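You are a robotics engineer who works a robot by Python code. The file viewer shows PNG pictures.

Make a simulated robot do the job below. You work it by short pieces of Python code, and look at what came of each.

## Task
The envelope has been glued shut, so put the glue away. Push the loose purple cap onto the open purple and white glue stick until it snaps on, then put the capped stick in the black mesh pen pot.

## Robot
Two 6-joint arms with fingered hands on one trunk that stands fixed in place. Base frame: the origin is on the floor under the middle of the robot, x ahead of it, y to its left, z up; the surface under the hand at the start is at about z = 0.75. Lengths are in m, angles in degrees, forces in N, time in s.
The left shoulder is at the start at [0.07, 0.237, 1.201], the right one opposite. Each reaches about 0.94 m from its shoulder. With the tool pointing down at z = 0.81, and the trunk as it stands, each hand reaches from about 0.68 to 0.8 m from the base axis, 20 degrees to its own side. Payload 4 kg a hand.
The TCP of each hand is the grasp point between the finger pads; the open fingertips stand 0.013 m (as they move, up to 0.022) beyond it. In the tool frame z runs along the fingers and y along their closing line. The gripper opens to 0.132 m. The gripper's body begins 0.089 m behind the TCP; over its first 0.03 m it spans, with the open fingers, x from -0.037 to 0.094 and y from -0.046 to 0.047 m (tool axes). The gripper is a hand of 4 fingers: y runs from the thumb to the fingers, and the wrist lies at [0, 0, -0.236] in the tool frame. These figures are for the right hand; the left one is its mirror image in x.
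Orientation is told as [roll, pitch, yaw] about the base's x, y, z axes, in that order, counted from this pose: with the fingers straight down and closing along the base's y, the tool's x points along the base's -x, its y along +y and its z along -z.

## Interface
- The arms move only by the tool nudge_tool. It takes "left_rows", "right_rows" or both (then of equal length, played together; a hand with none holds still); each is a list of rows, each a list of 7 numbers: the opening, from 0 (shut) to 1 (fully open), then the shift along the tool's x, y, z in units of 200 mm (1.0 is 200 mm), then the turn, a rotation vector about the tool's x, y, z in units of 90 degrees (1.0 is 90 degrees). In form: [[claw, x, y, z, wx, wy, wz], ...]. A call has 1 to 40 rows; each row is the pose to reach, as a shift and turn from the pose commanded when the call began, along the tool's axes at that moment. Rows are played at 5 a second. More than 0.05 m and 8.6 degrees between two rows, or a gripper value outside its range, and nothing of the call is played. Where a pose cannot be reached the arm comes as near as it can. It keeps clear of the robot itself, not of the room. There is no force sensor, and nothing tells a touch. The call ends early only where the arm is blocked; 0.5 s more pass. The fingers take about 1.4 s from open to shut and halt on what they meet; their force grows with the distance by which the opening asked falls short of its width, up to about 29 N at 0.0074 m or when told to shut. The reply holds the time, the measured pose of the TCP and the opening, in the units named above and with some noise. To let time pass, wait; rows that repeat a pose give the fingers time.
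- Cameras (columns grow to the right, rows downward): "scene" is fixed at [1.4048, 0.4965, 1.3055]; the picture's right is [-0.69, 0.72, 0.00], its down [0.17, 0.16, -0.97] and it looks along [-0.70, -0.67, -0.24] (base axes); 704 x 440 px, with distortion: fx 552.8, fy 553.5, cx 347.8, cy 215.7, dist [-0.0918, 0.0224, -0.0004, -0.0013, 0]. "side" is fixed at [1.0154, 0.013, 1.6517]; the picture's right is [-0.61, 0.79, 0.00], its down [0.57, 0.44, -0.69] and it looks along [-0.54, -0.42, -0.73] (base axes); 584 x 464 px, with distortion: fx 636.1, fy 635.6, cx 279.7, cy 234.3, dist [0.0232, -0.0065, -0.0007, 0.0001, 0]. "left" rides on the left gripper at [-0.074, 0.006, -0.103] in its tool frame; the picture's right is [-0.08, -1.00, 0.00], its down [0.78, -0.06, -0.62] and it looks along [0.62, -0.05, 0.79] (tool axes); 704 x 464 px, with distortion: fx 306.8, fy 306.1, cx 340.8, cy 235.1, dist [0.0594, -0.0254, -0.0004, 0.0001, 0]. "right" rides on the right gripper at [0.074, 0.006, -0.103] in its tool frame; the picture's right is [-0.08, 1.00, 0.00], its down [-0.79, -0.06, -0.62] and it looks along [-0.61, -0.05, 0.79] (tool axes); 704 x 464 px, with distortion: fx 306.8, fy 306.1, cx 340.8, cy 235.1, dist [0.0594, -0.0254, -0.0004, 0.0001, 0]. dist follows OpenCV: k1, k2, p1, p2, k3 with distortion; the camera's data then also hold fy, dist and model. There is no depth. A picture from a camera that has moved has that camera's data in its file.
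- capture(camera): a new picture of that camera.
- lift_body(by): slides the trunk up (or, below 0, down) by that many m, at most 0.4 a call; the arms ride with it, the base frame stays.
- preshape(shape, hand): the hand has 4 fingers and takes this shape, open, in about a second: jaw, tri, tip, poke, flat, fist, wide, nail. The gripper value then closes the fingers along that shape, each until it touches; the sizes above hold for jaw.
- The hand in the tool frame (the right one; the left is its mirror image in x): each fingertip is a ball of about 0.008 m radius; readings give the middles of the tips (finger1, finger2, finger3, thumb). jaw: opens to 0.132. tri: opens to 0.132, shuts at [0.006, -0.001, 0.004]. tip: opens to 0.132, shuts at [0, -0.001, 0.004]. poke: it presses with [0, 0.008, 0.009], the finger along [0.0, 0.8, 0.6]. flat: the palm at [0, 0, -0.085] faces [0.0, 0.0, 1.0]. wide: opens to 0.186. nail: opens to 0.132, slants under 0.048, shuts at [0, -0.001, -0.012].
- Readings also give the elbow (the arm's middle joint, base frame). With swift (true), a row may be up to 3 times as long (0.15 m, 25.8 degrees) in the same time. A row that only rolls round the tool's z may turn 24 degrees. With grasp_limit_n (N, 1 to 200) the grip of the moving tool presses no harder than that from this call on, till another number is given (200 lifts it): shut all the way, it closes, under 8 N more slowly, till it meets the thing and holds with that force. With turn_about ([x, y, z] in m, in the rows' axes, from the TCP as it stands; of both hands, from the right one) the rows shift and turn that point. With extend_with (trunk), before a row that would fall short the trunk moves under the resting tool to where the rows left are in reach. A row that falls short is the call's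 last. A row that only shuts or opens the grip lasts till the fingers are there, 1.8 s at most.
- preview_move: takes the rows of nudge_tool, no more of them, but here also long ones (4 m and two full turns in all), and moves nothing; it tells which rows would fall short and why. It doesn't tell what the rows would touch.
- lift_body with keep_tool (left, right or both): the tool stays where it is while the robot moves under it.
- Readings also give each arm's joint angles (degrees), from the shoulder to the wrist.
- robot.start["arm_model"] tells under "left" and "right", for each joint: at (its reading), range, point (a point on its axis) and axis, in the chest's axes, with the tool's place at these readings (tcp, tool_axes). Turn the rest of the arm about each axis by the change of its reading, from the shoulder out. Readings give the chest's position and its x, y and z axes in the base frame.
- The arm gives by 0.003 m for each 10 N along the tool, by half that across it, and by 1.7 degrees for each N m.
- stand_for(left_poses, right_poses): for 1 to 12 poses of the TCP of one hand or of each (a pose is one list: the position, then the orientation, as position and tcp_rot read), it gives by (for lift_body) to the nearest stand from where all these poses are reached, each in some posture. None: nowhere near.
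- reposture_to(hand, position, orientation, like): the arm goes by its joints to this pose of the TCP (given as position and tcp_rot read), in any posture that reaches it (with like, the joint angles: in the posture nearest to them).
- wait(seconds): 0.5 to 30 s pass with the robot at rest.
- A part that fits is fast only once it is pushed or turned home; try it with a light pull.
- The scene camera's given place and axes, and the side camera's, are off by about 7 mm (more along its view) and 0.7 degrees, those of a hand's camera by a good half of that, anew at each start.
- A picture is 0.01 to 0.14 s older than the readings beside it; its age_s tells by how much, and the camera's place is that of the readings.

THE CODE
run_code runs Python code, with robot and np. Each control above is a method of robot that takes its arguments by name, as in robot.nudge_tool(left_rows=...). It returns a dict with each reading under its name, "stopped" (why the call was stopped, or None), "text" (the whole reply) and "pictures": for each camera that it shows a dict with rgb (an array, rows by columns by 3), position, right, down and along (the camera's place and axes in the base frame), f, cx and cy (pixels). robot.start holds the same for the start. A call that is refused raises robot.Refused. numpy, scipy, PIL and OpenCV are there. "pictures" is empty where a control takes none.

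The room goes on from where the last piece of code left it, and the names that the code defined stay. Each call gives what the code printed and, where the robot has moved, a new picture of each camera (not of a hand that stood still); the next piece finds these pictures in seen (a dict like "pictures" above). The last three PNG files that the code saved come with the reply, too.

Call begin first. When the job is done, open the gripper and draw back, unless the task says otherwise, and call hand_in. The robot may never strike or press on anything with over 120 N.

Request:
begin()

```text
The code runs in /workdir/runs/start0.
time: 0.0
left_position: [0.6666, -0.0104, 1.2363]
left_tcp_rot: [0.1, 0.1, 0.0]
left_grip_width: 0.132
left_shape: jaw
left_fingertips: [[-0.023, 0.0747, 0.0049], [0.0001, 0.0747, 0.0052], [0.0233, 0.0732, 0.0048], [-0.0007, -0.0758, 0.0042]]
left_joint angles: [113.3, -20.7, 0.0, 2.3, 8.8, -114.1, 112.7]
left_elbow: [0.3652, 0.1092, 1.3612]
right_position: [0.3664, -0.4113, 1.1217]
right_tcp_rot: [0.0, 0.0, -0.1]
right_grip_width: 0.1318
right_shape: jaw
right_fingertips: [[0.0225, 0.0741, 0.0039], [0.0001, 0.0735, 0.0048], [-0.023, 0.0748, 0.0049], [0.0007, -0.0748, 0.0038]]
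right_joint angles: [16.9, 110.3, 0.0, 125.3, -63.9, 92.6, 122.9]
right_elbow: [0.062, -0.5736, 1.3292]
trunk travel left (down, up): [-0.684, 0.256]
chest position: [-0.0, 0.0001, 1.2017]
chest axes: [[1.0, 0.0004, -0.0003], [-0.0004, 1.0, 0.0001], [0.0003, -0.0001, 1.0]]
at 0 s; pictures: scene, right, left, side
```

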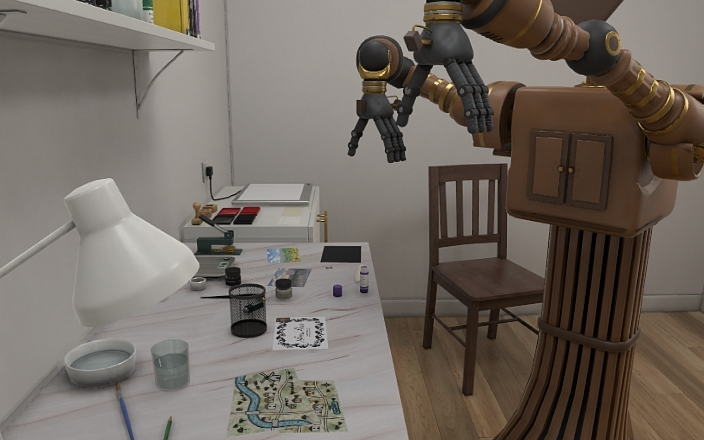

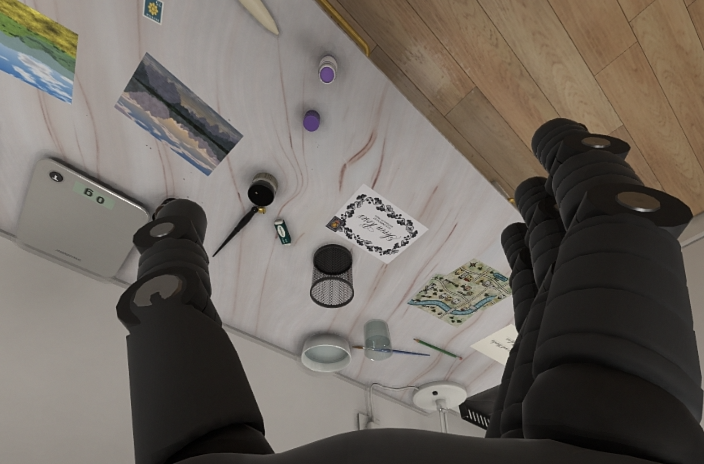

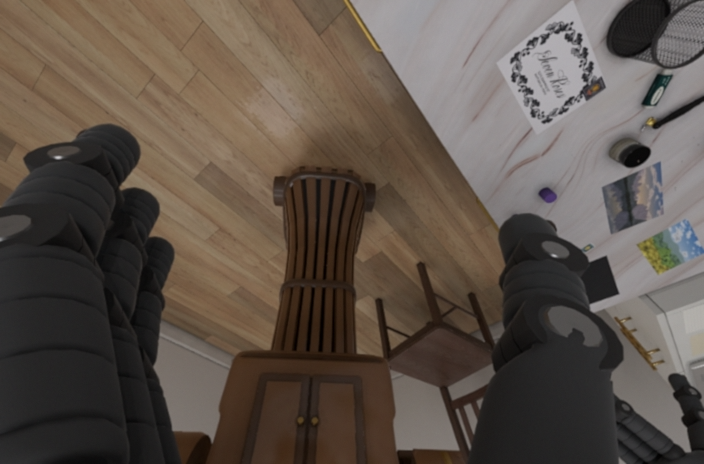

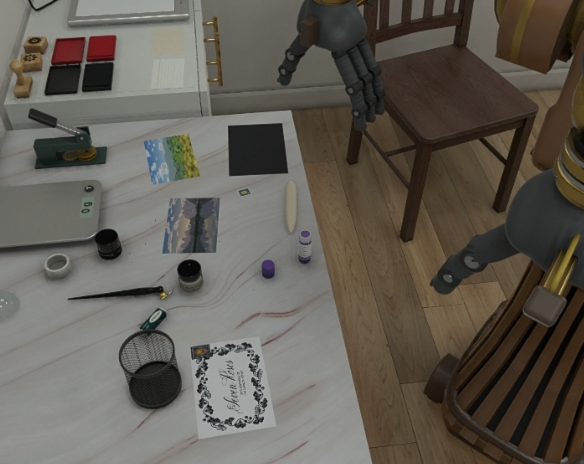

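```python
import cv2, json
from PIL import Image
s=robot.start
print(s.keys())
for k,v in s['pictures'].items():
    print(k,{a:(b if a!='rgb' else b.shape) for a,b in v.items()})
print(s['arm_model'])
def crop(p,x0,y0,x1,y1,sc,name):
    im=Image.fromarray(p['rgb']).crop((x0,y0,x1,y1)).resize(((x1-x0)*sc,(y1-y0)*sc),Image.BICUBIC); im.save(name)
P=s['pictures']
crop(P['scene'],210,240,390,350,6,'a.png')
crop(P['side'],230,200,350,300,8,'b.png')
crop(P['right'],270,40,370,150,8,'c.png')
```

```text
dict_keys(['stopped', 'text', 'time', 'left_position', 'left_tcp_rot', 'left_grip_width', 'left_shape', 'left_fingertips', 'left_joint angles', 'left_elbow', 'right_position', 'right_tcp_rot', 'right_grip_width', 'right_shape', 'right_fingertips', 'right_joint angles', 'right_elbow', 'trunk travel left (down, up)', 'chest position', 'chest axes', 'pictures', 'arm_model'])
scene {'position': array([1.4048, 0.4965, 1.3055]), 'right': array([-0.6944,  0.7195,  0.    ]), 'down': array([ 0.1702,  0.1643, -0.9716]), 'along': array([-0.6991, -0.6747, -0.2365]), 'f': 552.8, 'cx': 347.8, 'cy': 215.7, 'fy': 553.5, 'dist': array([-0.0918,  0.0224, -0.0004, -0.0013,  0.    ]), 'model': 'radial', 'age_s': 0.129, 'rgb': (440, 704, 3)}
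right {'position': array([ 0.2901, -0.4062,  1.226 ]), 'right': array([7.620e-02, 9.971e-01, 3.000e-04]), 'down': array([ 0.7854, -0.0602,  0.6161]), 'along': array([ 0.6143, -0.0467, -0.7877]), 'f': 306.8, 'cx': 340.8, 'cy': 235.1, 'fy': 306.1, 'dist': array([ 0.0594, -0.0254, -0.0004,  0.0001,  0.    ]), 'model': 'radial', 'age_s': 0.123, 'rgb': (464, 704, 3)}
left {'position': array([ 0.7428, -0.0052,  1.3387]), 'right': array([ 0.0778, -0.997 , -0.0013]), 'down': array([-0.7833, -0.0619,  0.6186]), 'along': array([-0.6168, -0.0471, -0.7857]), 'f': 306.8, 'cx': 340.8, 'cy': 235.1, 'fy': 306.1, 'dist': array([ 0.0594, -0.0254, -0.0004,  0.0001,  0.    ]), 'model': 'radial', 'age_s': 0.117, 'rgb': (464, 704, 3)}
side {'position': array([1.0154, 0.013 , 1.6517]), 'right': array([-0.6105,  0.792 ,  0.    ]), 'down': array([ 0.5748,  0.4431, -0.688 ]), 'along': array([-0.5449, -0.42  , -0.7257]), 'f': 636.1, 'cx': 279.7, 'cy': 234.3, 'fy': 635.6, 'dist': array([ 0.0232, -0.0065, -0.0007,  0.0001,  0.    ]), 'model': 'radial', 'age_s': 0.13, 'rgb': (464, 584, 3)}
{'left': {'at': [113.29, -20.67, 0.0, 2.29, 8.78, -114.08, 112.72], 'range': [[-66.0, 170.0], [-23.0, 147.0], [0.0, 0.0], [2.0, 144.0], [-164.0, 164.0], [-115.0, 115.0], [-172.0, 172.0]], 'point': [[0.0696, 0.1639, 0.0003], [0.0696, 0.2369, 0.0002], [0.162, 0.1989, 0.0401], [0.3652, 0.1104, 0.1616], [0.4708, 0.0714, 0.1779], [0.6666, -0.0105, 0.2723], [0.6665, -0.0105, 0.2173]], 'axis': [[0.0, -1.0, 0.0001], [-0.3956, 0.0001, 0.9184], [0.0, 0.0, 0.0], [-0.3242, -0.9356, -0.1395], [-0.8428, 0.3527, -0.4066], [-0.386, -0.9225, 0.0], [0.0014, -0.0006, 1.0]], 'slides': [False, False, False, False, False, False, False], 'tcp': [0.6662, -0.0104, 0.036], 'tool_axes': [[-1.0, -0.0002, 0.0014], [-0.0002, 1.0, 0.0006], [-0.0014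, 0.0006, -1.0]]}, 'right': {'at': [16.94, 110.29, 0.0, 125.34, -63.91, 92.62, 122.89], 'range': [[-66.0, 170.0], [-23.0, 147.0], [0.0, 0.0], [2.0, 144.0], [-164.0, 164.0], [-115.0, 115.0], [-172.0, 172.0]], 'point': [[0.0696, -0.1636, 0.0003], [0.0696, -0.2366, 0.0003], [0.0587, -0.3374, 0.036], [0.0633, -0.5727, 0.1283], [0.1697, -0.5373, 0.1471], [0.3645, -0.4113, 0.1578], [0.3645, -0.4113, 0.1028]], 'axis': [[0.0, -1.0, 0.0001], [-0.9565, 0.0, -0.2917], [0.0, 0.0, 0.0], [-0.2736, 0.3469, 0.8971], [0.8388, 0.5425, 0.0461], [-0.5431, 0.8397, -0.0001], [0.0003, 0.0001, -1.0]], 'slides': [False, False, False, False, False, False, False], 'tcp': [0.3646, -0.4113, -0.0785], 'tool_axes': [[-1.0, -0.0001, -0.0003], [-0.0001, 1.0, 0.0001], [0.0003, 0.0001, -1.0]]}}
at 0 s; pictures: a.png, b.png, c.png
```

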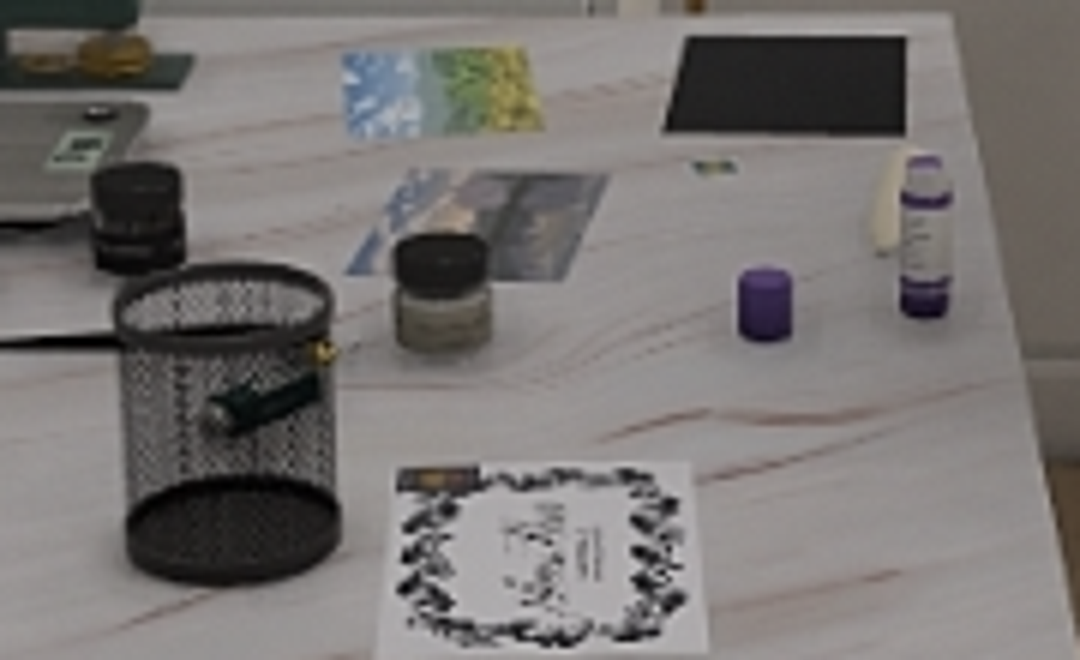

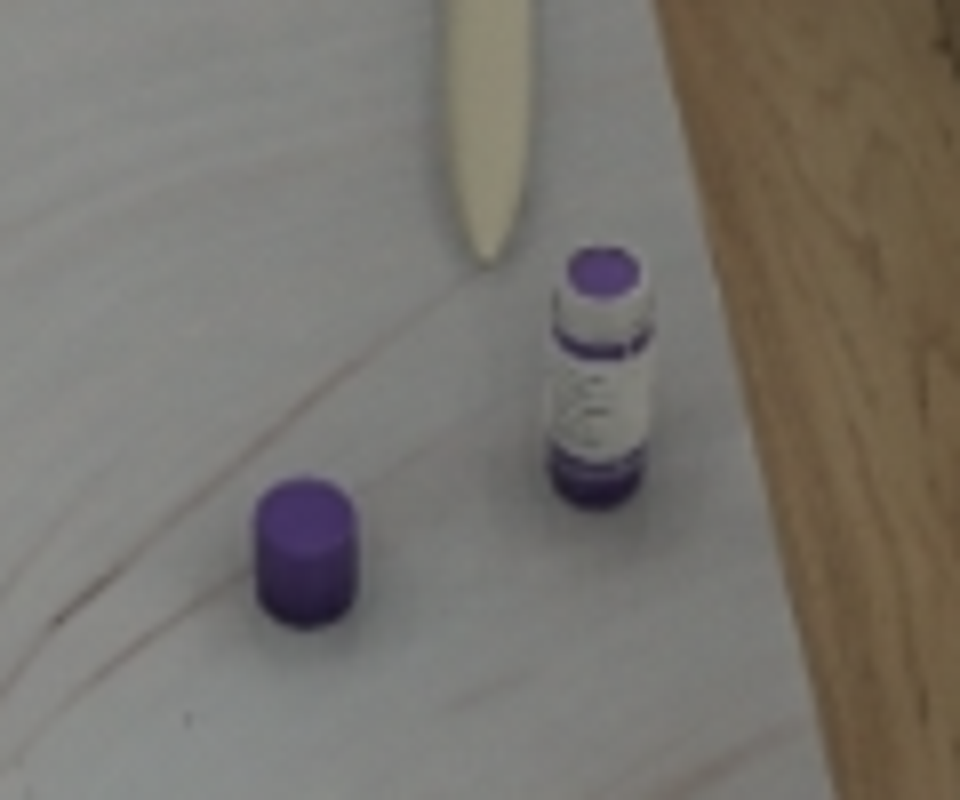

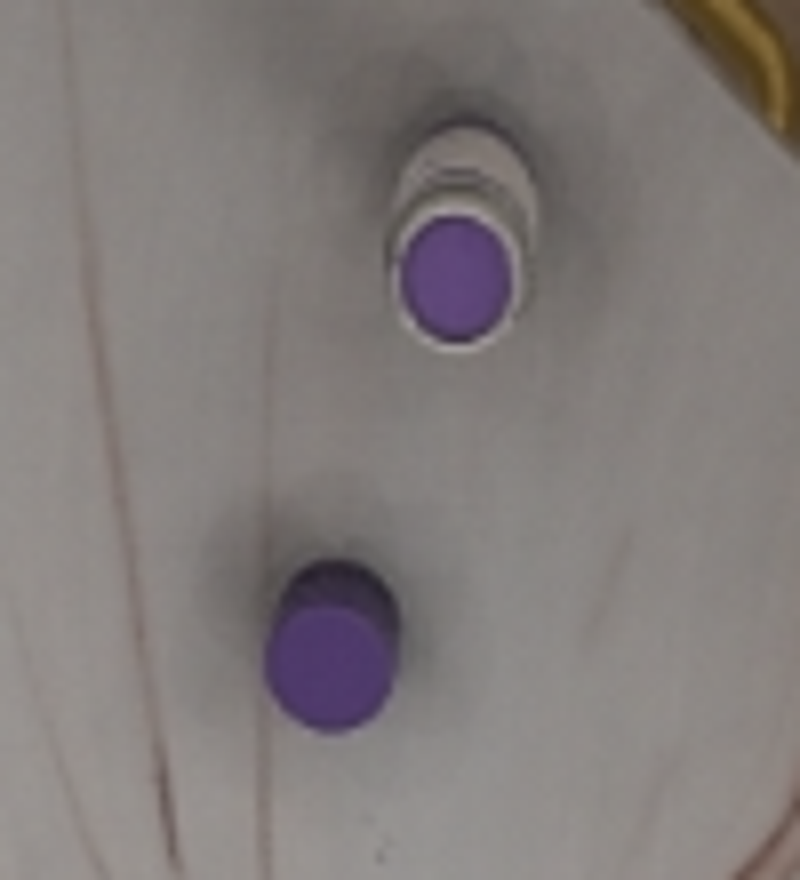

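```python
from scipy.spatial.transform import Rotation as Rot
np.set_printoptions(precision=4,suppress=True)
def K(p): return np.array([[p['f'],0,p['cx']],[0,p.get('fy',p['f']),p['cy']],[0,0,1]])
def Rc(p): return np.array([p['right'],p['down'],p['along']]).T
def ray(p,u,v):
    x=cv2.undistortPoints(np.array([[[u,v]]],float),K(p),np.array(p['dist'],float))[0,0]
    d=Rc(p)@np.array([x[0],x[1],1]); return np.array(p['position']),d/np.linalg.norm(d)
def proj(p,X):
    X=np.atleast_2d(np.array(X,float)); c=(X-p['position'])@Rc(p)
    return cv2.projectPoints(c,np.zeros(3),np.zeros(3),K(p),np.array(p['dist'],float))[0].reshape(-1,2)
def tri(obs):
    A=np.zeros((3,3));b=np.zeros(3);rs=[ray(*o) for o in obs]
    for o,d in rs:
        M=np.eye(3)-np.outer(d,d);A+=M;b+=M@o
    X=np.linalg.solve(A,b)
    return X,[round(float(np.linalg.norm(np.cross(X-o,d))),4) for o,d in rs]
def onz(p,u,v,z):
    o,d=ray(p,u,v);return o+d*(z-o[2])/d[2]
def c2(x0,y0,sc,u,v): return (x0+(u+.5)/sc-.5,y0+(v+.5)/sc-.5)
print('stick top',tri([(P['scene'],*c2(210,240,6,926,161)),(P['side'],*c2(230,200,8,604,272)),(P['right'],*c2(270,40,8,457,278))]))
print('cap top',tri([(P['scene'],*c2(210,240,6,765,277)),(P['side'],*c2(230,200,8,305,515)),(P['right'],*c2(270,40,8,331,668))]))
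print('cap bot',tri([(P['scene'],*c2(210,240,6,765,332)),(P['side'],*c2(230,200,8,307,592)),(P['right'],*c2(270,40,8,337,622))]))
print('stick bot',tri([(P['scene'],*c2(210,240,6,924,310)),(P['side'],*c2(230,200,8,596,475))]))
print('pot top',tri([(P['scene'],*c2(210,240,6,224,305)),(P['side'],147.5,353),(P['right'],332,291)]))
print('pot bot',tri([(P['scene'],*c2(210,240,6,233,530)),(P['side'],154,385),(P['right'],333,260)]))
print('env corner',tri([(P['side'],260,337),(P['right'],364,183),(P['left'],538,134),(P['scene'],325,317)]))
for n in P: Image.fromarray(P[n]['rgb']).save(n+'0.png')
crop(P['scene'],0,150,420,440,3,'a.png');crop(P['side'],0,100,400,464,3,'b.png');crop(P['right'],100,0,560,440,3,'c.png')
```

```text
stick top (array([ 0.3681, -0.4323,  0.8271]), [0.0089, 0.003, 0.006])
cap top (array([ 0.4361, -0.4645,  0.7823]), [0.0095, 0.0029, 0.0067])
cap bot (array([ 0.4362, -0.4647,  0.7562]), [0.0095, 0.0033, 0.0063])
stick bot (array([ 0.3745, -0.4311,  0.7618]), [0.0059, 0.0059])
pot top (array([ 0.7241, -0.4609,  0.8472]), [0.0106, 0.0021, 0.0089])
pot bot (array([ 0.7267, -0.461 ,  0.7584]), [0.0088, 0.0012, 0.0081])
env corner (array([ 0.5535, -0.3902,  0.7542]), [0.0042, 0.0071, 0.0031, 0.0081])
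at 0 s; pictures: a.png, b.png, c.png
```

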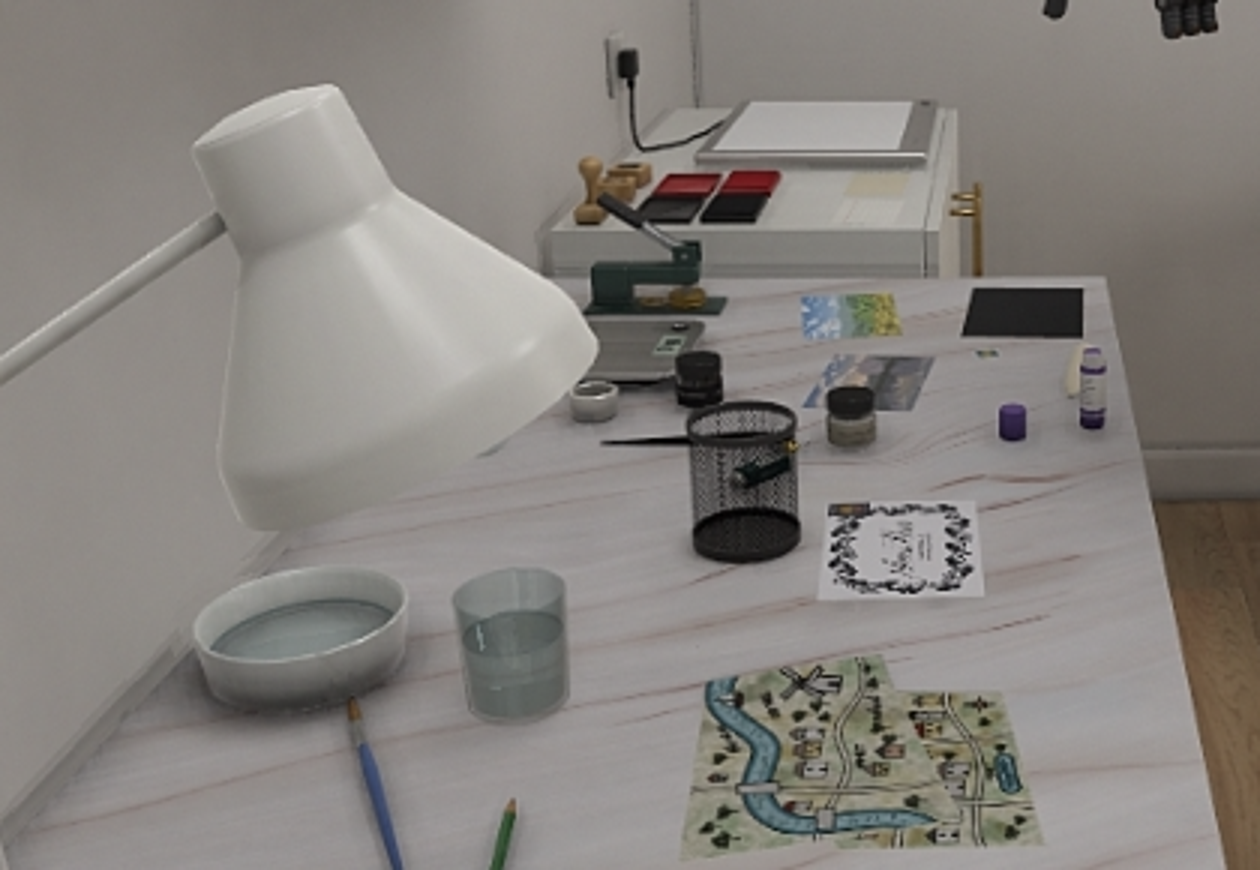

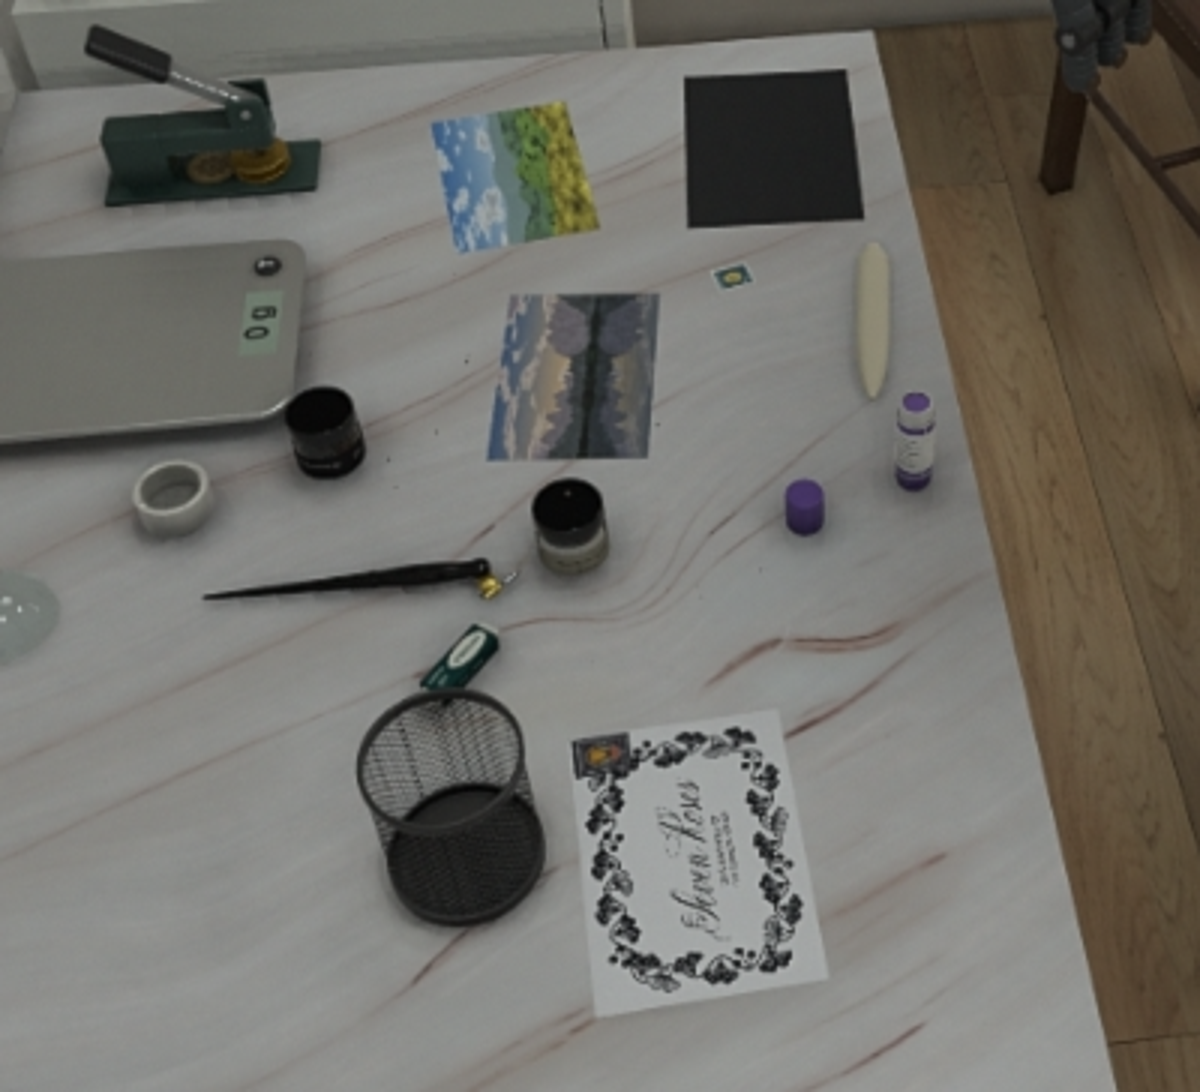

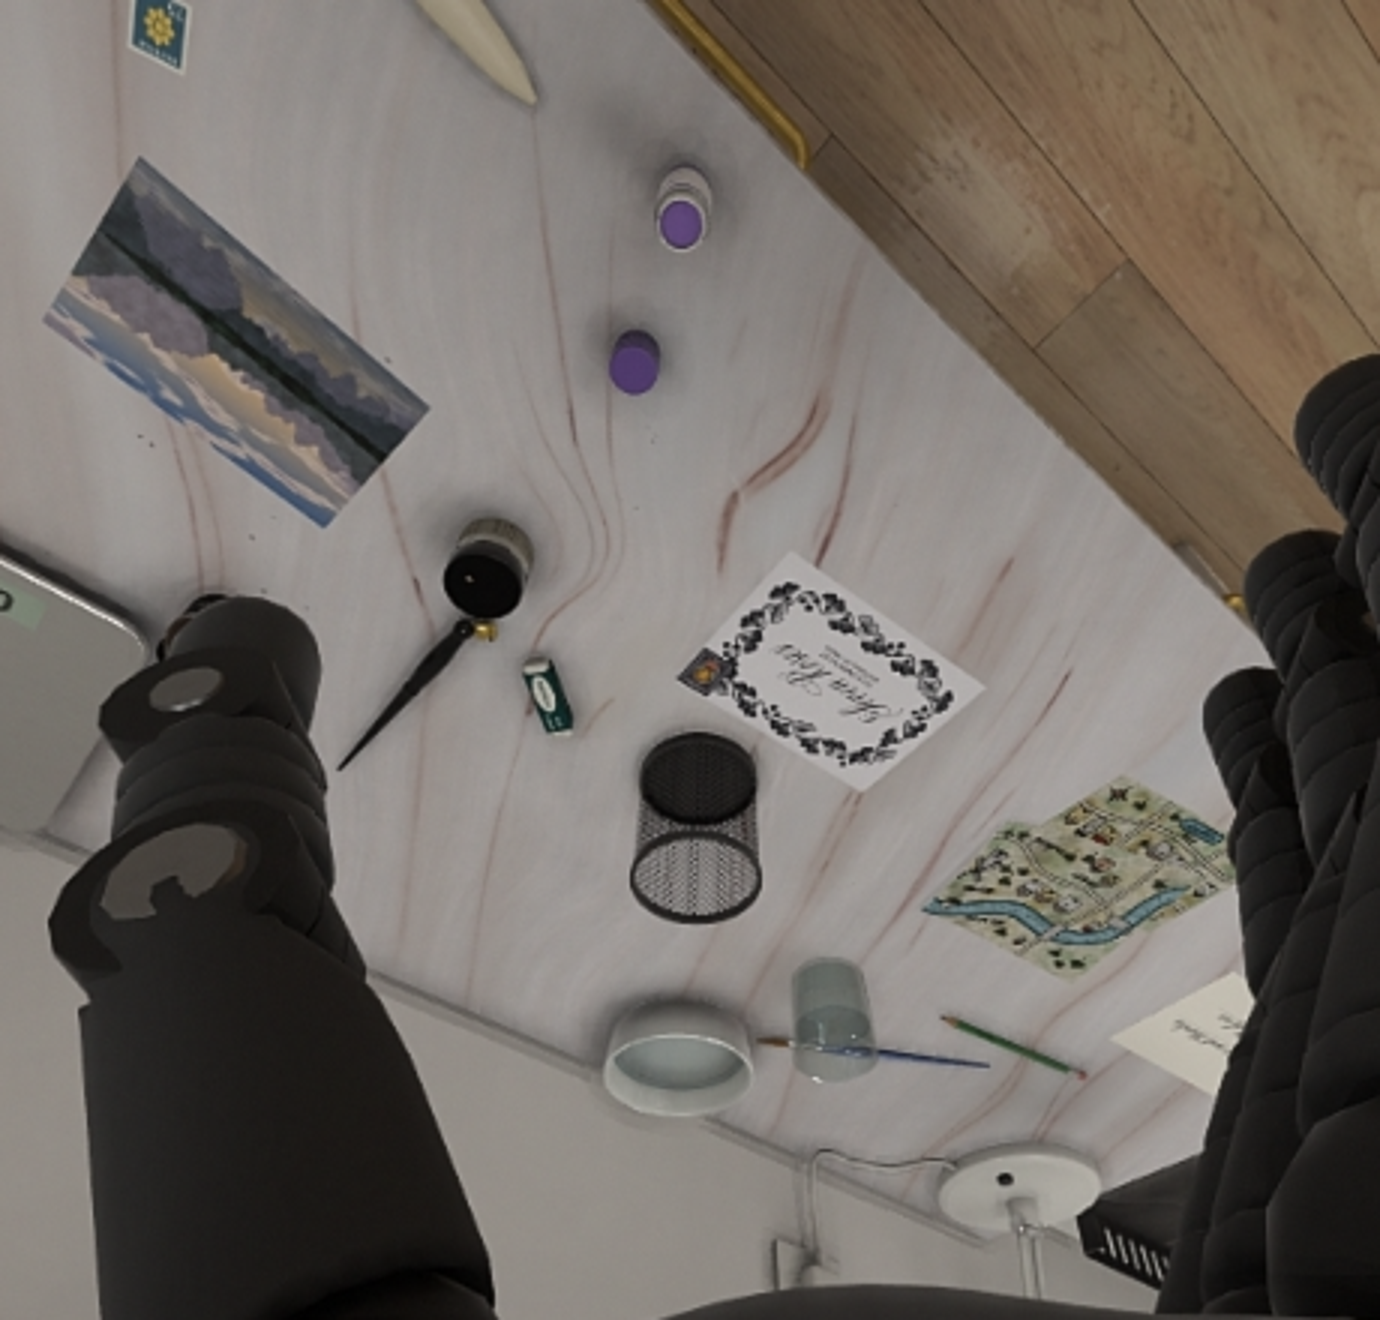

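```python
R0=np.diag([-1.,1,-1])
def RM(rpy): return Rot.from_euler('xyz',rpy,degrees=True).as_matrix()@R0
def RPY(R): return Rot.from_matrix(R@R0.T).as_euler('xyz',degrees=True)
for poses in ([[0.436,-0.464,0.77,0,0,0],[0.368,-0.432,0.83,0,0,0]],[[0.725,-0.461,0.83,0,0,0]],[[0.725,-0.461,0.95,0,0,0]],[[0.725,-0.461,0.95,0,0,0],[0.725,-0.461,0.83,0,0,0]],[[0.725,-0.461,0.95,0,-15,0],[0.725,-0.461,0.83,0,-15,0]]):
    try: print(robot.stand_for(right_poses=poses)['text'])
    except Exception as e: print('ERR',e)
for sh in ['tri','tip']:
    r=robot.preshape(shape=sh,hand='right'); print(sh,r['right_grip_width'],r['right_fingertips'])
    for g in [0.5,0.3,0.17]:
        r=robot.nudge_tool(right_rows=[[g,0,0,0,0,0,0]]*2); print(g,r['right_grip_width'],r['right_fingertips'])
    pr=robot.capture(camera='right')['pictures']['right']; ps=robot.capture(camera='scene')['pictures']['scene']
    a=Image.fromarray(pr['rgb']); b=Image.fromarray(ps['rgb']).crop((320,60,440,176)).resize((480,464),Image.BICUBIC)
    im=Image.new('RGB',(1184,464));im.paste(a,(0,0));im.paste(b,(704,0));im.save(sh+'.png')
print(r['text'])
```

```text
by: 0.1
by: None
by: None
by: None
by: -0.1
tri 0.1319 [[0.0225, 0.0741, 0.0039], [0.0001, 0.0735, 0.0048], [-0.0224, 0.0997, -0.0098], [-0.0005, -0.0761, 0.0047]]
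0.5 0.0666 [[0.0235, 0.04, 0.0047], [-0.0004, 0.0397, 0.0051], [-0.0229, 0.1021, -0.0115], [0.0006, -0.0433, 0.0042]]
0.3 0.0396 [[0.0229, 0.0267, 0.0055], [0.0006, 0.0268, 0.0055], [-0.0229, 0.0997, -0.01], [-0.0008, -0.0287, 0.0044]]
0.17 0.0219 [[0.0225, 0.0191, 0.0053], [0.0004, 0.0189, 0.0054], [-0.0234, 0.1035, -0.0119], [-0.0007, -0.0214, 0.0035]]
tip 0.132 [[0.0224, 0.0942, -0.0057], [-0.0005, 0.0735, 0.0064], [-0.0234, 0.1035, -0.0119], [0.0, -0.0709, 0.0046]]
0.5 0.0661 [[0.0236, 0.098, -0.0087], [0.0004, 0.0412, 0.0048], [-0.0235, 0.1026, -0.0129], [0.0001, -0.0436, 0.0041]]
0.3 0.0376 [[0.0226, 0.1018, -0.0129], [-0.0001, 0.0272, 0.0055], [-0.0232, 0.1023, -0.0122], [0.0002, -0.0282, 0.004]]
0.17 0.0223 [[0.0226, 0.1018, -0.0129], [-0.0004, 0.0187, 0.0051], [-0.0232, 0.1036, -0.0126], [0.0005, -0.0197, 0.004]]
time: 13.3
left_position: [0.6671, -0.0107, 1.2359]
left_tcp_rot: [0.2, 0.1, 0.0]
left_grip_width: 0.132
left_shape: jaw
left_fingertips: [[-0.023, 0.0747, 0.0049], [0.0001, 0.0747, 0.0052], [0.0233, 0.0732, 0.0048], [-0.0007, -0.0758, 0.0042]]
left_joint angles: [112.9, -20.7, 0.0, 3.0, 8.7, -114.5, 112.8]
left_elbow: [0.3656, 0.1056, 1.3608]
right_position: [0.3659, -0.4119, 1.1217]
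right_tcp_rot: [0.0, 0.0, -0.1]
right_grip_width: 0.0223
right_shape: tip
right_fingertips: [[0.0226, 0.1018, -0.0129], [-0.0004, 0.0187, 0.0051], [-0.0232, 0.1036, -0.0126], [0.0005, -0.0197, 0.004]]
right_joint angles: [16.9, 110.6, 0.0, 125.4, -63.6, 92.4, 122.8]
right_elbow: [0.0641, -0.5734, 1.3291]
right joints allow a turn about the tool's z of: [50.0, -290.0]
trunk travel left (down, up): [-0.684, 0.256]
chest position: [0.0002, -0.0003, 1.2013]
chest axes: [[1.0, 0.0001, -0.0003], [-0.0001, 1.0, 0.0001], [0.0003, -0.0001, 1.0]]
at 13 s; pictures: scene, right, side, tri.png, tip.png
```

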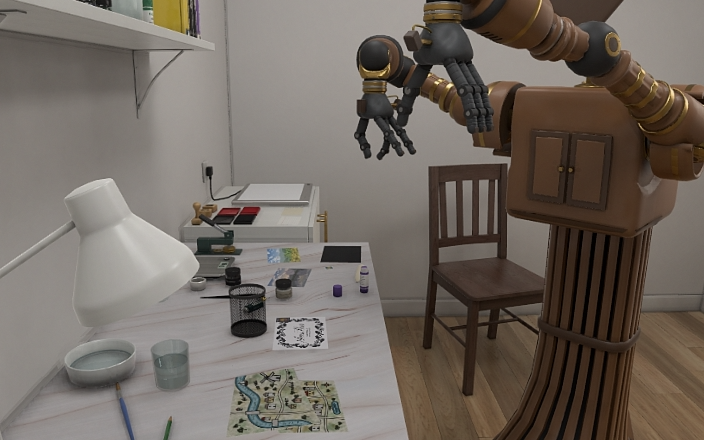

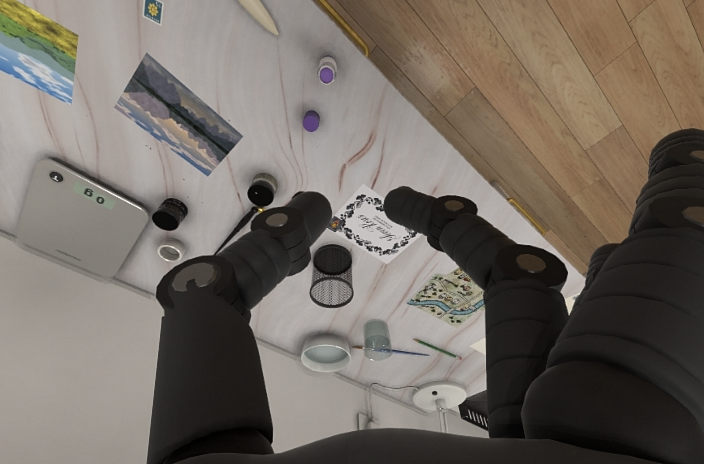

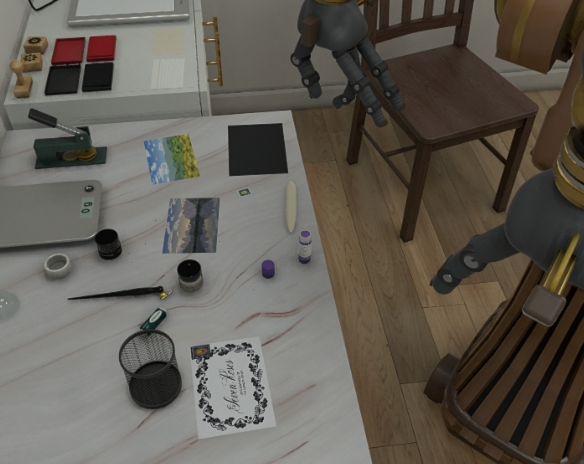

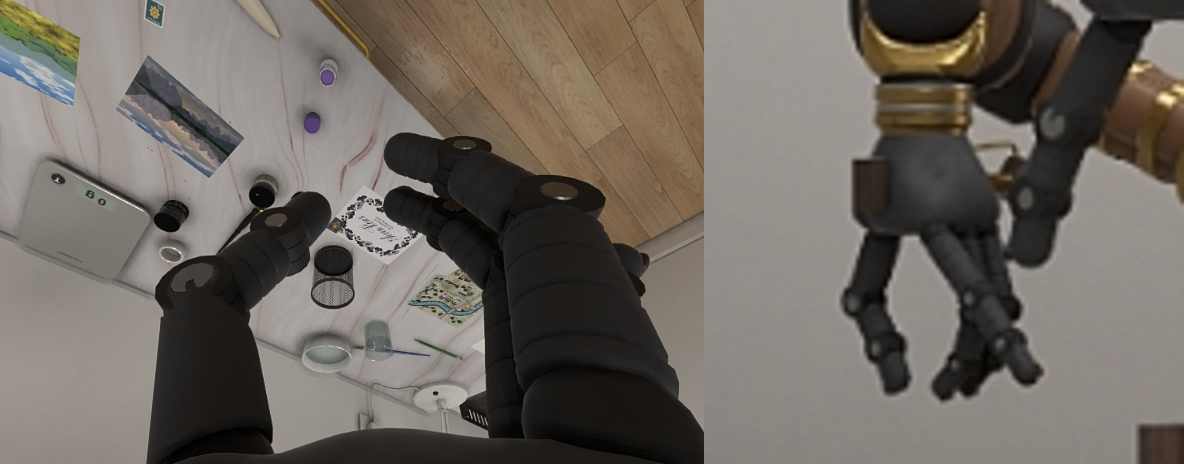

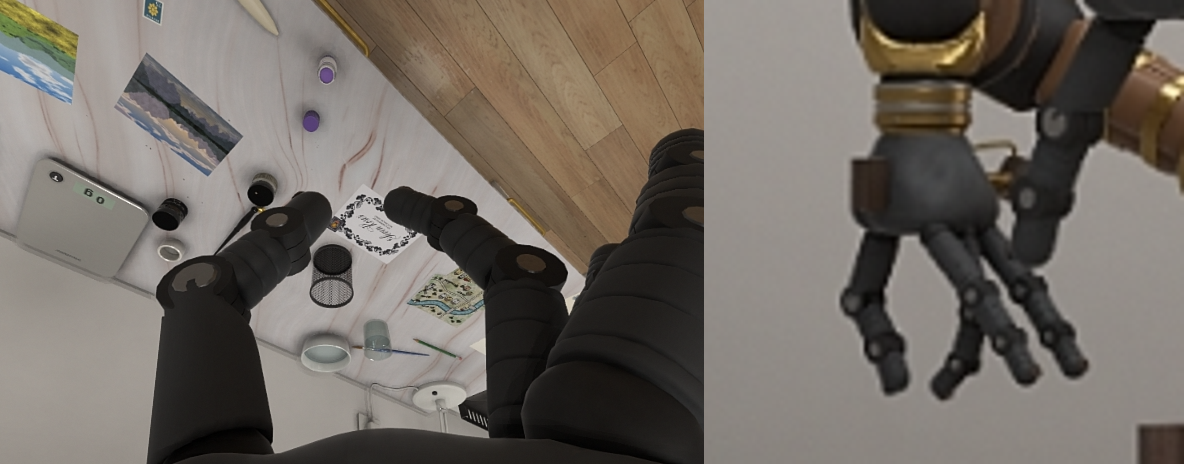

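```python
class Arm:
    def __init__(s,name,p,rpy,g): s.n=name;s.p=np.array(p,float);s.R=RM(rpy);s.g=g
    def rows(s,p=None,R=None,g=None,step=0.03,ang=7,hold=0,n=None):
        p=s.p if p is None else np.array(p,float); R=s.R if R is None else R; g=s.g if g is None else g
        d=s.R.T@(p-s.p); w=Rot.from_matrix(s.R.T@R).as_rotvec(degrees=True)
        if n is None: n=max(1,int(np.ceil(np.linalg.norm(d)/step)),int(np.ceil(np.linalg.norm(w)/ang)))
        rows=[[float(g),*map(float,d*(i/n)/0.2),*map(float,w*(i/n)/90)] for i in range(1,n+1)]
        return rows+[rows[-1]]*hold,p,R,g
    def prev(s,p=None,rpy=None):
        rows,*_=s.rows(p,None if rpy is None else RM(rpy),step=0.05,ang=8.5)
        return robot.preview_move(**{s.n+'_rows':rows})['text']
    def go(s,p=None,rpy=None,g=None,step=0.03,ang=7,hold=1,R=None,n=None,quiet=False,**kw):
        rows,p,R,g=s.rows(p,R if rpy is None else RM(rpy),g,step,ang,hold,n)
        r=robot.nudge_tool(**{s.n+'_rows':rows},**kw)
        s.p,s.R,s.g=p.copy(),R,g
        e=np.array(r[s.n+'_position'])-p
        if not quiet or r['stopped']: print(s.n,'pos',r[s.n+'_position'],'rot',r[s.n+'_tcp_rot'],'w',r[s.n+'_grip_width'],'err mm',np.round(e*1000,1),'stop',r['stopped'])
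        if r['stopped']: print(r['text']); raise RuntimeError('stopped')
        return r
ps=[robot.wait(seconds=0.5) for i in range(6)]
pp=np.array([x['right_position'] for x in ps]);rr=np.array([x['right_tcp_rot'] for x in ps]);print(pp.mean(0),pp.std(0),rr.mean(0),rr.std(0))
RA=Arm('right',pp.mean(0),rr.mean(0),0.17)
LA=Arm('left',np.mean([x['left_position'] for x in ps],0),np.mean([x['left_tcp_rot'] for x in ps],0),1)
for yaw in [-25,40,90,155]:
    print(yaw,RA.prev([0.436,-0.464,0.77],[0,0,yaw]))
    print(yaw,RA.prev([0.368,-0.432,0.82],[0,0,yaw]))
for nm,uv in dict(folder_tip=(291,232),folder_tip2=(291,181),ink=(190,282),edge1=(291,111),edge2=(371,463)).items(): print(nm,onz(P['side'],*uv,0.752))
```

```text
[ 0.3659 -0.4118  1.1217] [0. 0. 0.] [ 0.   0.  -0.1] [0. 0. 0.]
-25 right hand would fall short: row 2, 3, 4, 5, 6 (row 2: the arm can't take that pose from this posture; short by 0.042 m and 3.0 degrees; another posture of the arm reaches the last pose; with extend_with the robot looks for a place from which the rows are in reach)
right fingertips at the last pose, as now bent (base frame): [[0.457, -0.361, 0.782], [0.443, -0.446, 0.765], [0.499, -0.38, 0.782], [0.426, -0.483, 0.766]]
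-25 right hand would fall short: row 1, 2, 3, 4, 5, 6, 7 (row 1: joint 5 at its end (1 is at the shoulder); short by 0.012 m and 1.0 degrees; the last pose is in reach with the trunk moved by 0.05 m; with extend_with the robot looks for a place from which the rows are in reach)
right fingertips at the last pose, as now bent (base frame): [[0.389, -0.329, 0.832], [0.375, -0.414, 0.815], [0.431, -0.348, 0.832], [0.358, -0.451, 0.816]]
40 right hand would fall short: row 2, 3, 4, 5, 6 (row 2: the arm can't take that pose from this posture; short by 0.034 m and 4.0 degrees; another posture of the arm reaches the last pose; with extend_with the robot looks for a place from which the rows are in reach)
right fingertips at the last pose, as now bent (base frame): [[0.352, -0.4, 0.782], [0.423, -0.449, 0.765], [0.386, -0.37, 0.782], [0.449, -0.48, 0.766]]
40 right hand would fall short: row 1, 2, 3, 4, 5, 6, 7 (row 1: joint 5 at its end (1 is at the shoulder); short by 0.012 m and 1.0 degrees; the last pose is in reach with the trunk moved by 0.05 m; with extend_with the robot looks for a place from which the rows are in reach)
right fingertips at the last pose, as now bent (base frame): [[0.284, -0.368, 0.832], [0.355, -0.417, 0.815], [0.318, -0.338, 0.832], [0.381, -0.448, 0.816]]
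90 right hand would fall short: row 2, 3, 4, 5, 6, 7 (row 2: the arm can't take that pose from this posture; short by 0.019 m and 5.0 degrees; another posture of the arm reaches the last pose; with extend_with the robot looks for a place from which the rows are in reach)
right fingertips at the last pose, as now bent (base frame): [[0.333, -0.487, 0.782], [0.416, -0.464, 0.765], [0.332, -0.441, 0.782], [0.456, -0.463, 0.766]]
90 right hand would fall short: row 2, 3, 4, 5, 6, 7, 8, 9, 10, 11 (row 2: the arm can't take that pose from this posture; short by 0.024 m and 7.0 degrees; the last pose is in reach with the trunk moved by 0.05 m; with extend_with the robot looks for a place from which the rows are in reach)
right fingertips at the last pose, as now bent (base frame): [[0.265, -0.455, 0.832], [0.348, -0.432, 0.815], [0.264, -0.409, 0.832], [0.388, -0.432, 0.816]]
155 right hand would fall short: row 3, 4, 5, 6, 7, 8, 9, 10 (row 3: the arm can't take that pose from this posture; short by 0.007 m and 3.0 degrees; another posture of the arm reaches the last pose; with extend_with the robot looks for a place from which the rows are in reach)
right fingertips at the last pose, as now bent (base frame): [[0.413, -0.566, 0.782], [0.427, -0.481, 0.765], [0.371, -0.547, 0.782], [0.444, -0.444, 0.766]]
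155 right hand would fall short: row 3, 4, 5, 6, 7, 8, 9, 10, 11, 12, 13, 14, 15, 16, 17, 18, 19 (row 3: the arm can't take that pose from this posture; short by 0.017 m and 8.0 degrees; the last pose is in reach with the trunk moved by 0.05 m; with extend_with the robot looks for a place from which the rows are in reach)
right fingertips at the last pose, as now bent (base frame): [[0.345, -0.534, 0.832], [0.359, -0.449, 0.815], [0.303, -0.515, 0.832], [0.376, -0.413, 0.816]]
folder_tip [ 0.3214 -0.494   0.752 ]
folder_tip2 [ 0.202  -0.5837  0.752 ]
ink [ 0.5342 -0.5639  0.752 ]
edge1 [ 0.0023 -0.7339  0.752 ]
edge2 [ 0.6214 -0.1236  0.752 ]
at 16 s; pictures: scene, side
```

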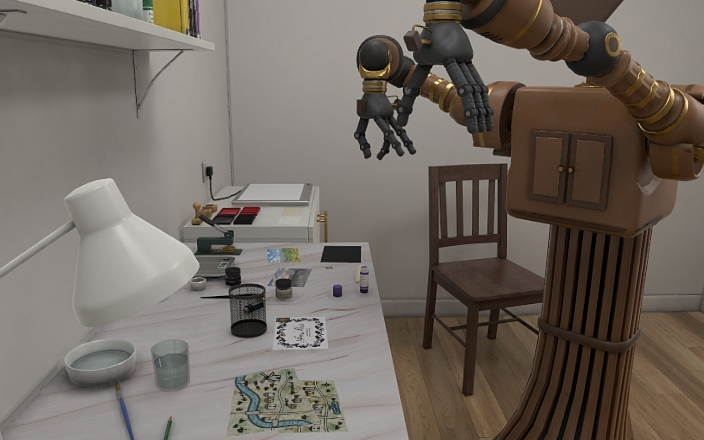

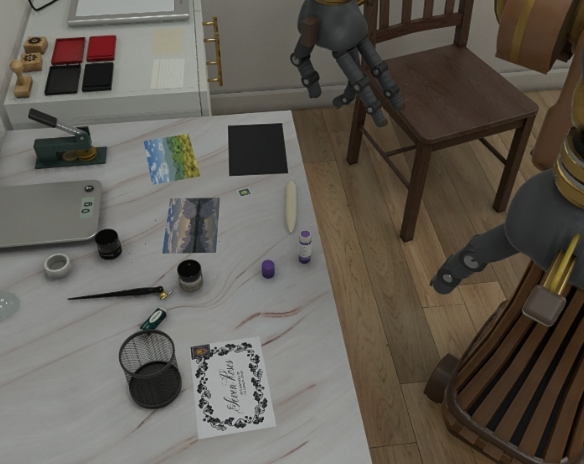

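```python
from scipy.optimize import least_squares
AM=robot.start['arm_model']
def fk(side,q,cz=1.2015,pts=False):
    m=AM[side];R=np.eye(3);t=np.zeros(3);J=[]
    for i in range(7):
        a=np.array(m['axis'][i]);pt=np.array(m['point'][i])
        J.append(R@pt+t+[0,0,cz])
        if np.linalg.norm(a)<.5: continue
        Ri=Rot.from_rotvec(a/np.linalg.norm(a)*np.radians(q[i]-m['at'][i])).as_matrix()
        t=t+R@(pt-Ri@pt);R=R@Ri
    p=R@np.array(m['tcp'])+t+[0,0,cz];Rt=R@np.array(m['tool_axes']).T
    return (p,Rt,np.array(J)) if pts else (p,Rt)
IDX=[0,1,3,4,5,6]
def ik(side,p,R,cz,q0):
    rg=np.array(AM[side]['range'])[IDX]
    def f(x):
        q=np.zeros(7);q[IDX]=x;pp,RR=fk(side,q,cz)
        return np.r_[pp-p,0.2*Rot.from_matrix(RR@R.T).as_rotvec()]
    s=least_squares(f,np.clip(np.array(q0,float)[IDX],rg[:,0]+.1,rg[:,1]-.1),bounds=(rg[:,0],rg[:,1]),max_nfev=60)
    q=np.zeros(7);q[IDX]=s.x;return q,np.linalg.norm(s.fun)
def allik(side,p,R,cz,n=14):
    rg=np.array(AM[side]['range']);rng=np.random.default_rng(0);out=[]
    for i in range(n):
        q,e=ik(side,np.array(p),R,cz,rng.uniform(rg[:,0],rg[:,1]))
        if e<5e-4 and not any(np.abs(q-o).max()<3 for o in out): out.append(q)
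    return out
print(fk('right',[16.9,110.6,0,125.4,-63.6,92.4,122.8]))
for cz in [1.2,1.3,1.4,1.45]:
    for nm,p in [('cap',[0.436,-0.464,0.77]),('stick',[0.368,-0.432,0.83]),('stickhi',[0.368,-0.432,0.93])]:
        print(cz,nm,[ (np.round(q).astype(int).tolist(),np.round(fk('right',q,cz,True)[2][3],2).tolist()) for q in allik('right',p,RM([0,0,90]),cz)])
```

```text
(array([ 0.3641, -0.4104,  1.1235]), array([[-1.    , -0.0013, -0.0005],
       [-0.0013,  1.    ,  0.0013],
       [ 0.0005,  0.0013, -1.    ]]))
1.2 cap [([-1, 50, 0, 106, -129, 99, 12], [0.1, -0.51, 0.97]), ([-1, 50, 0, 106, 51, -99, -168], [0.1, -0.51, 0.97])]
1.2 stick []
1.2 stickhi []
1.3 cap [([-2, 39, 0, 94, -141, 92, 3], [0.09, -0.46, 1.02])]
1.3 stick [([-17, 55, 0, 116, -129, 89, 21], [0.04, -0.53, 1.09]), ([-17, 55, 0, 116, 51, -89, -159], [0.04, -0.53, 1.09])]
1.3 stickhi []
1.4 cap [([1, 30, 0, 78, -150, 81, -6], [0.11, -0.41, 1.09])]
1.4 stick [([-14, 38, 0, 102, -143, 85, 7], [0.03, -0.46, 1.12])]
1.4 stickhi [([-17, 55, 0, 116, -129, 89, 21], [0.04, -0.53, 1.19]), ([-17, 55, 0, 116, 51, -89, -159], [0.04, -0.53, 1.19])]
1.45 cap [([4, 26, 0, 67, -153, 73, -10], [0.12, -0.39, 1.13])]
1.45 stick [([-12, 32, 0, 94, -148, 81, 2], [0.03, -0.43, 1.15])]
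1.45 stickhi [([-16, 45, 0, 109, -137, 88, 14], [0.03, -0.49, 1.2]), ([-16, 45, 0, 109, 43, -88, -166], [0.03, -0.49, 1.2])]
at 16 s; pictures: none, as the robot has not moved
```

```python
def RT(yaw,tilt): return RM([0,-tilt,yaw])
print(RT(-19,25))
for cz in [1.3,1.35,1.4]:
  for tilt in [0,20,25]:
    out=[]
    for nm,p in [('cap',[0.436,-0.464,0.77]),('stick',[0.368,-0.432,0.83]),('stickhi',[0.368,-0.432,0.95]),('pothi',[0.725,-0.461,0.96]),('pot',[0.725,-0.461,0.83])]:
        q,e=ik('right',np.array(p),RT(-19,tilt),cz,[-10,38,0,100,-140,85,110])
        out.append((nm,np.round(q[IDX]).astype(int).tolist(),round(e,3)))
    print(cz,tilt,out)
```

```text
[[-0.8569  0.3256  0.3996]
 [ 0.2951  0.9455 -0.1376]
 [-0.4226  0.     -0.9063]]
1.3 0 [('cap', [-2, 39, 94, -141, 92, 112], np.float64(0.0)), ('stick', [-17, 55, 116, -129, 89, 130], np.float64(0.0)), ('stickhi', [-21, 90, 125, -102, 75, 146], np.float64(0.008)), ('pothi', [61, 22, 38, -164, 97, 92], np.float64(0.022)), ('pot', [59, 20, 20, -164, 76, 89], np.float64(0.029))]
1.3 20 [('cap', [-17, 44, 107, -149, 68, 123], np.float64(0.0)), ('stick', [-36, 68, 126, -147, 62, 151], np.float64(0.0)), ('stickhi', [-28, 90, 137, -131, 73, 167], np.float64(0.033)), ('pothi', [44, 23, 66, -164, 91, 99], np.float64(0.006)), ('pot', [40, 21, 51, -164, 73, 96], np.float64(0.009))]
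1.3 25 [('cap', [-20, 44, 108, -154, 62, 126], np.float64(0.0)), ('stick', [-40, 69, 128, -155, 58, 157], np.float64(0.0)), ('stickhi', [-31, 89, 140, -141, 74, 172], np.float64(0.037)), ('pothi', [40, 23, 71, -164, 88, 100], np.float64(0.005)), ('pot', [36, 21, 57, -164, 69, 97], np.float64(0.009))]
1.35 0 [('cap', [-1, 34, 87, -146, 87, 107], np.float64(0.0)), ('stick', [-16, 45, 109, -137, 88, 123], np.float64(0.0)), ('stickhi', [-20, 75, 122, -113, 81, 141], np.float64(0.0)), ('pothi', [59, 21, 32, -164, 90, 91], np.float64(0.023)), ('pot', [58, 19, 15, -164, 67, 88], np.float64(0.037))]
1.35 20 [('cap', [-15, 37, 99, -153, 64, 117], np.float64(0.0)), ('stick', [-31, 51, 119, -152, 65, 136], np.float64(0.0)), ('stickhi', [-38, 90, 133, -139, 62, 170], np.float64(0.019)), ('pothi', [42, 22, 62, -164, 85, 98], np.float64(0.007)), ('pot', [42, 19, 40, -164, 63, 93], np.float64(0.011))]
1.35 25 [('cap', [-18, 37, 100, -157, 58, 120], np.float64(0.0)), ('stick', [-35, 50, 120, -159, 60, 140], np.float64(0.0)), ('stickhi', [-39, 86, 135, -149, 64, 172], np.float64(0.022)), ('pothi', [38, 23, 67, -164, 81, 99], np.float64(0.006)), ('pot', [37, 20, 47, -164, 61, 95], np.float64(0.01))]
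1.4 0 [('cap', [1, 30, 78, -150, 81, 103], np.float64(0.0)), ('stick', [-14, 38, 102, -143, 85, 116], np.float64(0.0)), ('stickhi', [-17, 59, 118, -125, 88, 133], np.float64(0.0)), ('pothi', [59, 21, 25, -164, 82, 90], np.float64(0.026)), ('pot', [55, 18, 12, -164, 59, 88], np.float64(0.049))]
1.4 20 [('cap', [-13, 31, 90, -156, 58, 112], np.float64(0.0)), ('stick', [-28, 40, 111, -157, 62, 127], np.float64(0.0)), ('stickhi', [-43, 84, 129, -146, 54, 166], np.float64(0.0)), ('pothi', [40, 21, 56, -164, 77, 97], np.float64(0.008)), ('pot', [54, 18, 8, -164, 44, 86], np.float64(0.011))]
1.4 25 [('cap', [-16, 31, 91, -160, 52, 114], np.float64(0.0)), ('stick', [-31, 39, 112, -162, 57, 130], np.float64(0.0)), ('stickhi', [-46, 83, 130, -156, 54, 172], np.float64(0.002)), ('pothi', [36, 22, 61, -164, 74, 98], np.float64(0.008)), ('pot', [42, 18, 30, -164, 49, 91], np.float64(0.011))]
at 16 s; pictures: none, as the robot has not moved
```

```python
for cz in [1.2,1.3,1.35,1.4]:
  for tilt in [0,20]:
    out=[]
    for nm,p in [('cap',[0.436,-0.464,0.77]),('stick',[0.368,-0.432,0.83]),('stickhi',[0.368,-0.432,0.93]),('pothi',[0.725,-0.461,0.96]),('pot',[0.725,-0.461,0.83])]:
        q,e=ik('right',np.array(p),RT(-19,tilt),cz,[-10,38,0,100,37,-85,-64])
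        out.append((nm,np.round(q[IDX]).astype(int).tolist(),round(float(e),3)))
    print(cz,tilt,out)
r=robot.lift_body(by=0.2);print(r['text'])
```

```text
1.2 0 [('cap', [-1, 50, 106, 51, -99, -59], 0.0), ('stick', [-24, 90, 124, 76, -71, -34], 0.004), ('stickhi', [-6, 90, 126, 87, -89, -34], 0.018), ('pothi', [74, 20, 30, 5, -105, -89], 0.0), ('pot', [73, 19, 10, 5, -84, -89], 0.002)]
1.2 20 [('cap', [-21, 66, 119, 44, -69, -41], 0.0), ('stick', [-32, 90, 136, 45, -68, -12], 0.028), ('stickhi', [-11, 90, 140, 64, -87, -17], 0.046), ('pothi', [52, 23, 69, 13, -103, -82], 0.0), ('pot', [43, 21, 63, 13, -88, -81], 0.0)]
1.3 0 [('cap', [-2, 39, 94, 39, -92, -68], 0.0), ('stick', [-17, 55, 116, 51, -89, -50], 0.0), ('stickhi', [-24, 90, 124, 76, -71, -34], 0.004), ('pothi', [71, 19, 19, 6, -91, -89], 0.0), ('pot', [65, 18, 10, 8, -72, -89], 0.019)]
1.3 20 [('cap', [-17, 44, 107, 31, -68, -57], 0.0), ('stick', [-36, 68, 126, 33, -62, -29], 0.0), ('stickhi', [-32, 90, 136, 45, -68, -12], 0.028), ('pothi', [45, 22, 65, 13, -92, -81], 0.0), ('pot', [41, 19, 50, 12, -73, -83], 0.0)]
1.35 0 [('cap', [-1, 34, 87, 34, -87, -73], 0.0), ('stick', [-16, 45, 109, 43, -88, -57], 0.0), ('stickhi', [-18, 68, 121, 62, -85, -43], 0.0), ('pothi', [71, 18, 10, 6, -82, -89], 0.005), ('pot', [60, 17, 10, 9, -65, -89], 0.032)]
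1.35 20 [('cap', [-15, 37, 99, 27, -64, -63], 0.0), ('stick', [-31, 51, 119, 28, -65, -44], 0.0), ('stickhi', [-41, 90, 131, 37, -57, -9], 0.012), ('pothi', [42, 21, 61, 13, -85, -82], 0.0), ('pot', [43, 18, 39, 11, -63, -84], 0.0)]
1.4 0 [('cap', [1, 30, 78, 30, -81, -77], 0.0), ('stick', [-14, 38, 102, 37, -85, -64], 0.0), ('stickhi', [-17, 55, 116, 51, -89, -50], 0.0), ('pothi', [67, 18, 10, 7, -76, -89], 0.013), ('pot', [56, 17, 10, 10, -59, -89], 0.047)]
1.4 20 [('cap', [-13, 31, 90, 24, -58, -68], 0.0), ('stick', [-28, 40, 111, 23, -62, -53], 0.0), ('stickhi', [-36, 68, 126, 33, -62, -29], 0.0), ('pothi', [41, 20, 55, 12, -78, -82], 0.0), ('pot', [54, 16, 10, 10, -45, -88], 0.001)]
time: 19.2
left_position: [0.6669, -0.0112, 1.4359]
left_tcp_rot: [0.2, 0.1, 0.0]
left_grip_width: 0.132
left_shape: jaw
left_fingertips: [[-0.023, 0.0747, 0.0049], [0.0001, 0.0747, 0.0052], [0.0233, 0.0732, 0.0048], [-0.0007, -0.0758, 0.0042]]
left_joint angles: [113.2, -20.7, 0.0, 2.6, 8.8, -114.3, 112.8]
left_elbow: [0.3647, 0.1115, 1.559]
right_position: [0.3659, -0.4123, 1.321]
right_tcp_rot: [0.0, 0.1, -0.1]
right_grip_width: 0.0232
right_shape: tip
right_fingertips: [[0.0226, 0.1018, -0.0129], [-0.0004, 0.0187, 0.0051], [-0.0232, 0.1036, -0.0126], [0.0001, -0.0202, 0.0034]]
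right_joint angles: [16.9, 110.6, 0.0, 125.3, -63.7, 92.5, 122.7]
right_elbow: [0.0623, -0.5716, 1.5301]
trunk travel left (down, up): [-0.884, 0.056]
chest position: [-0.0004, -0.0005, 1.4009]
chest axes: [[1.0, 0.0001, -0.0006], [-0.0001, 1.0, 0.0001], [0.0006, -0.0001, 1.0]]
at 19 s; pictures: scene, right, left, side
```

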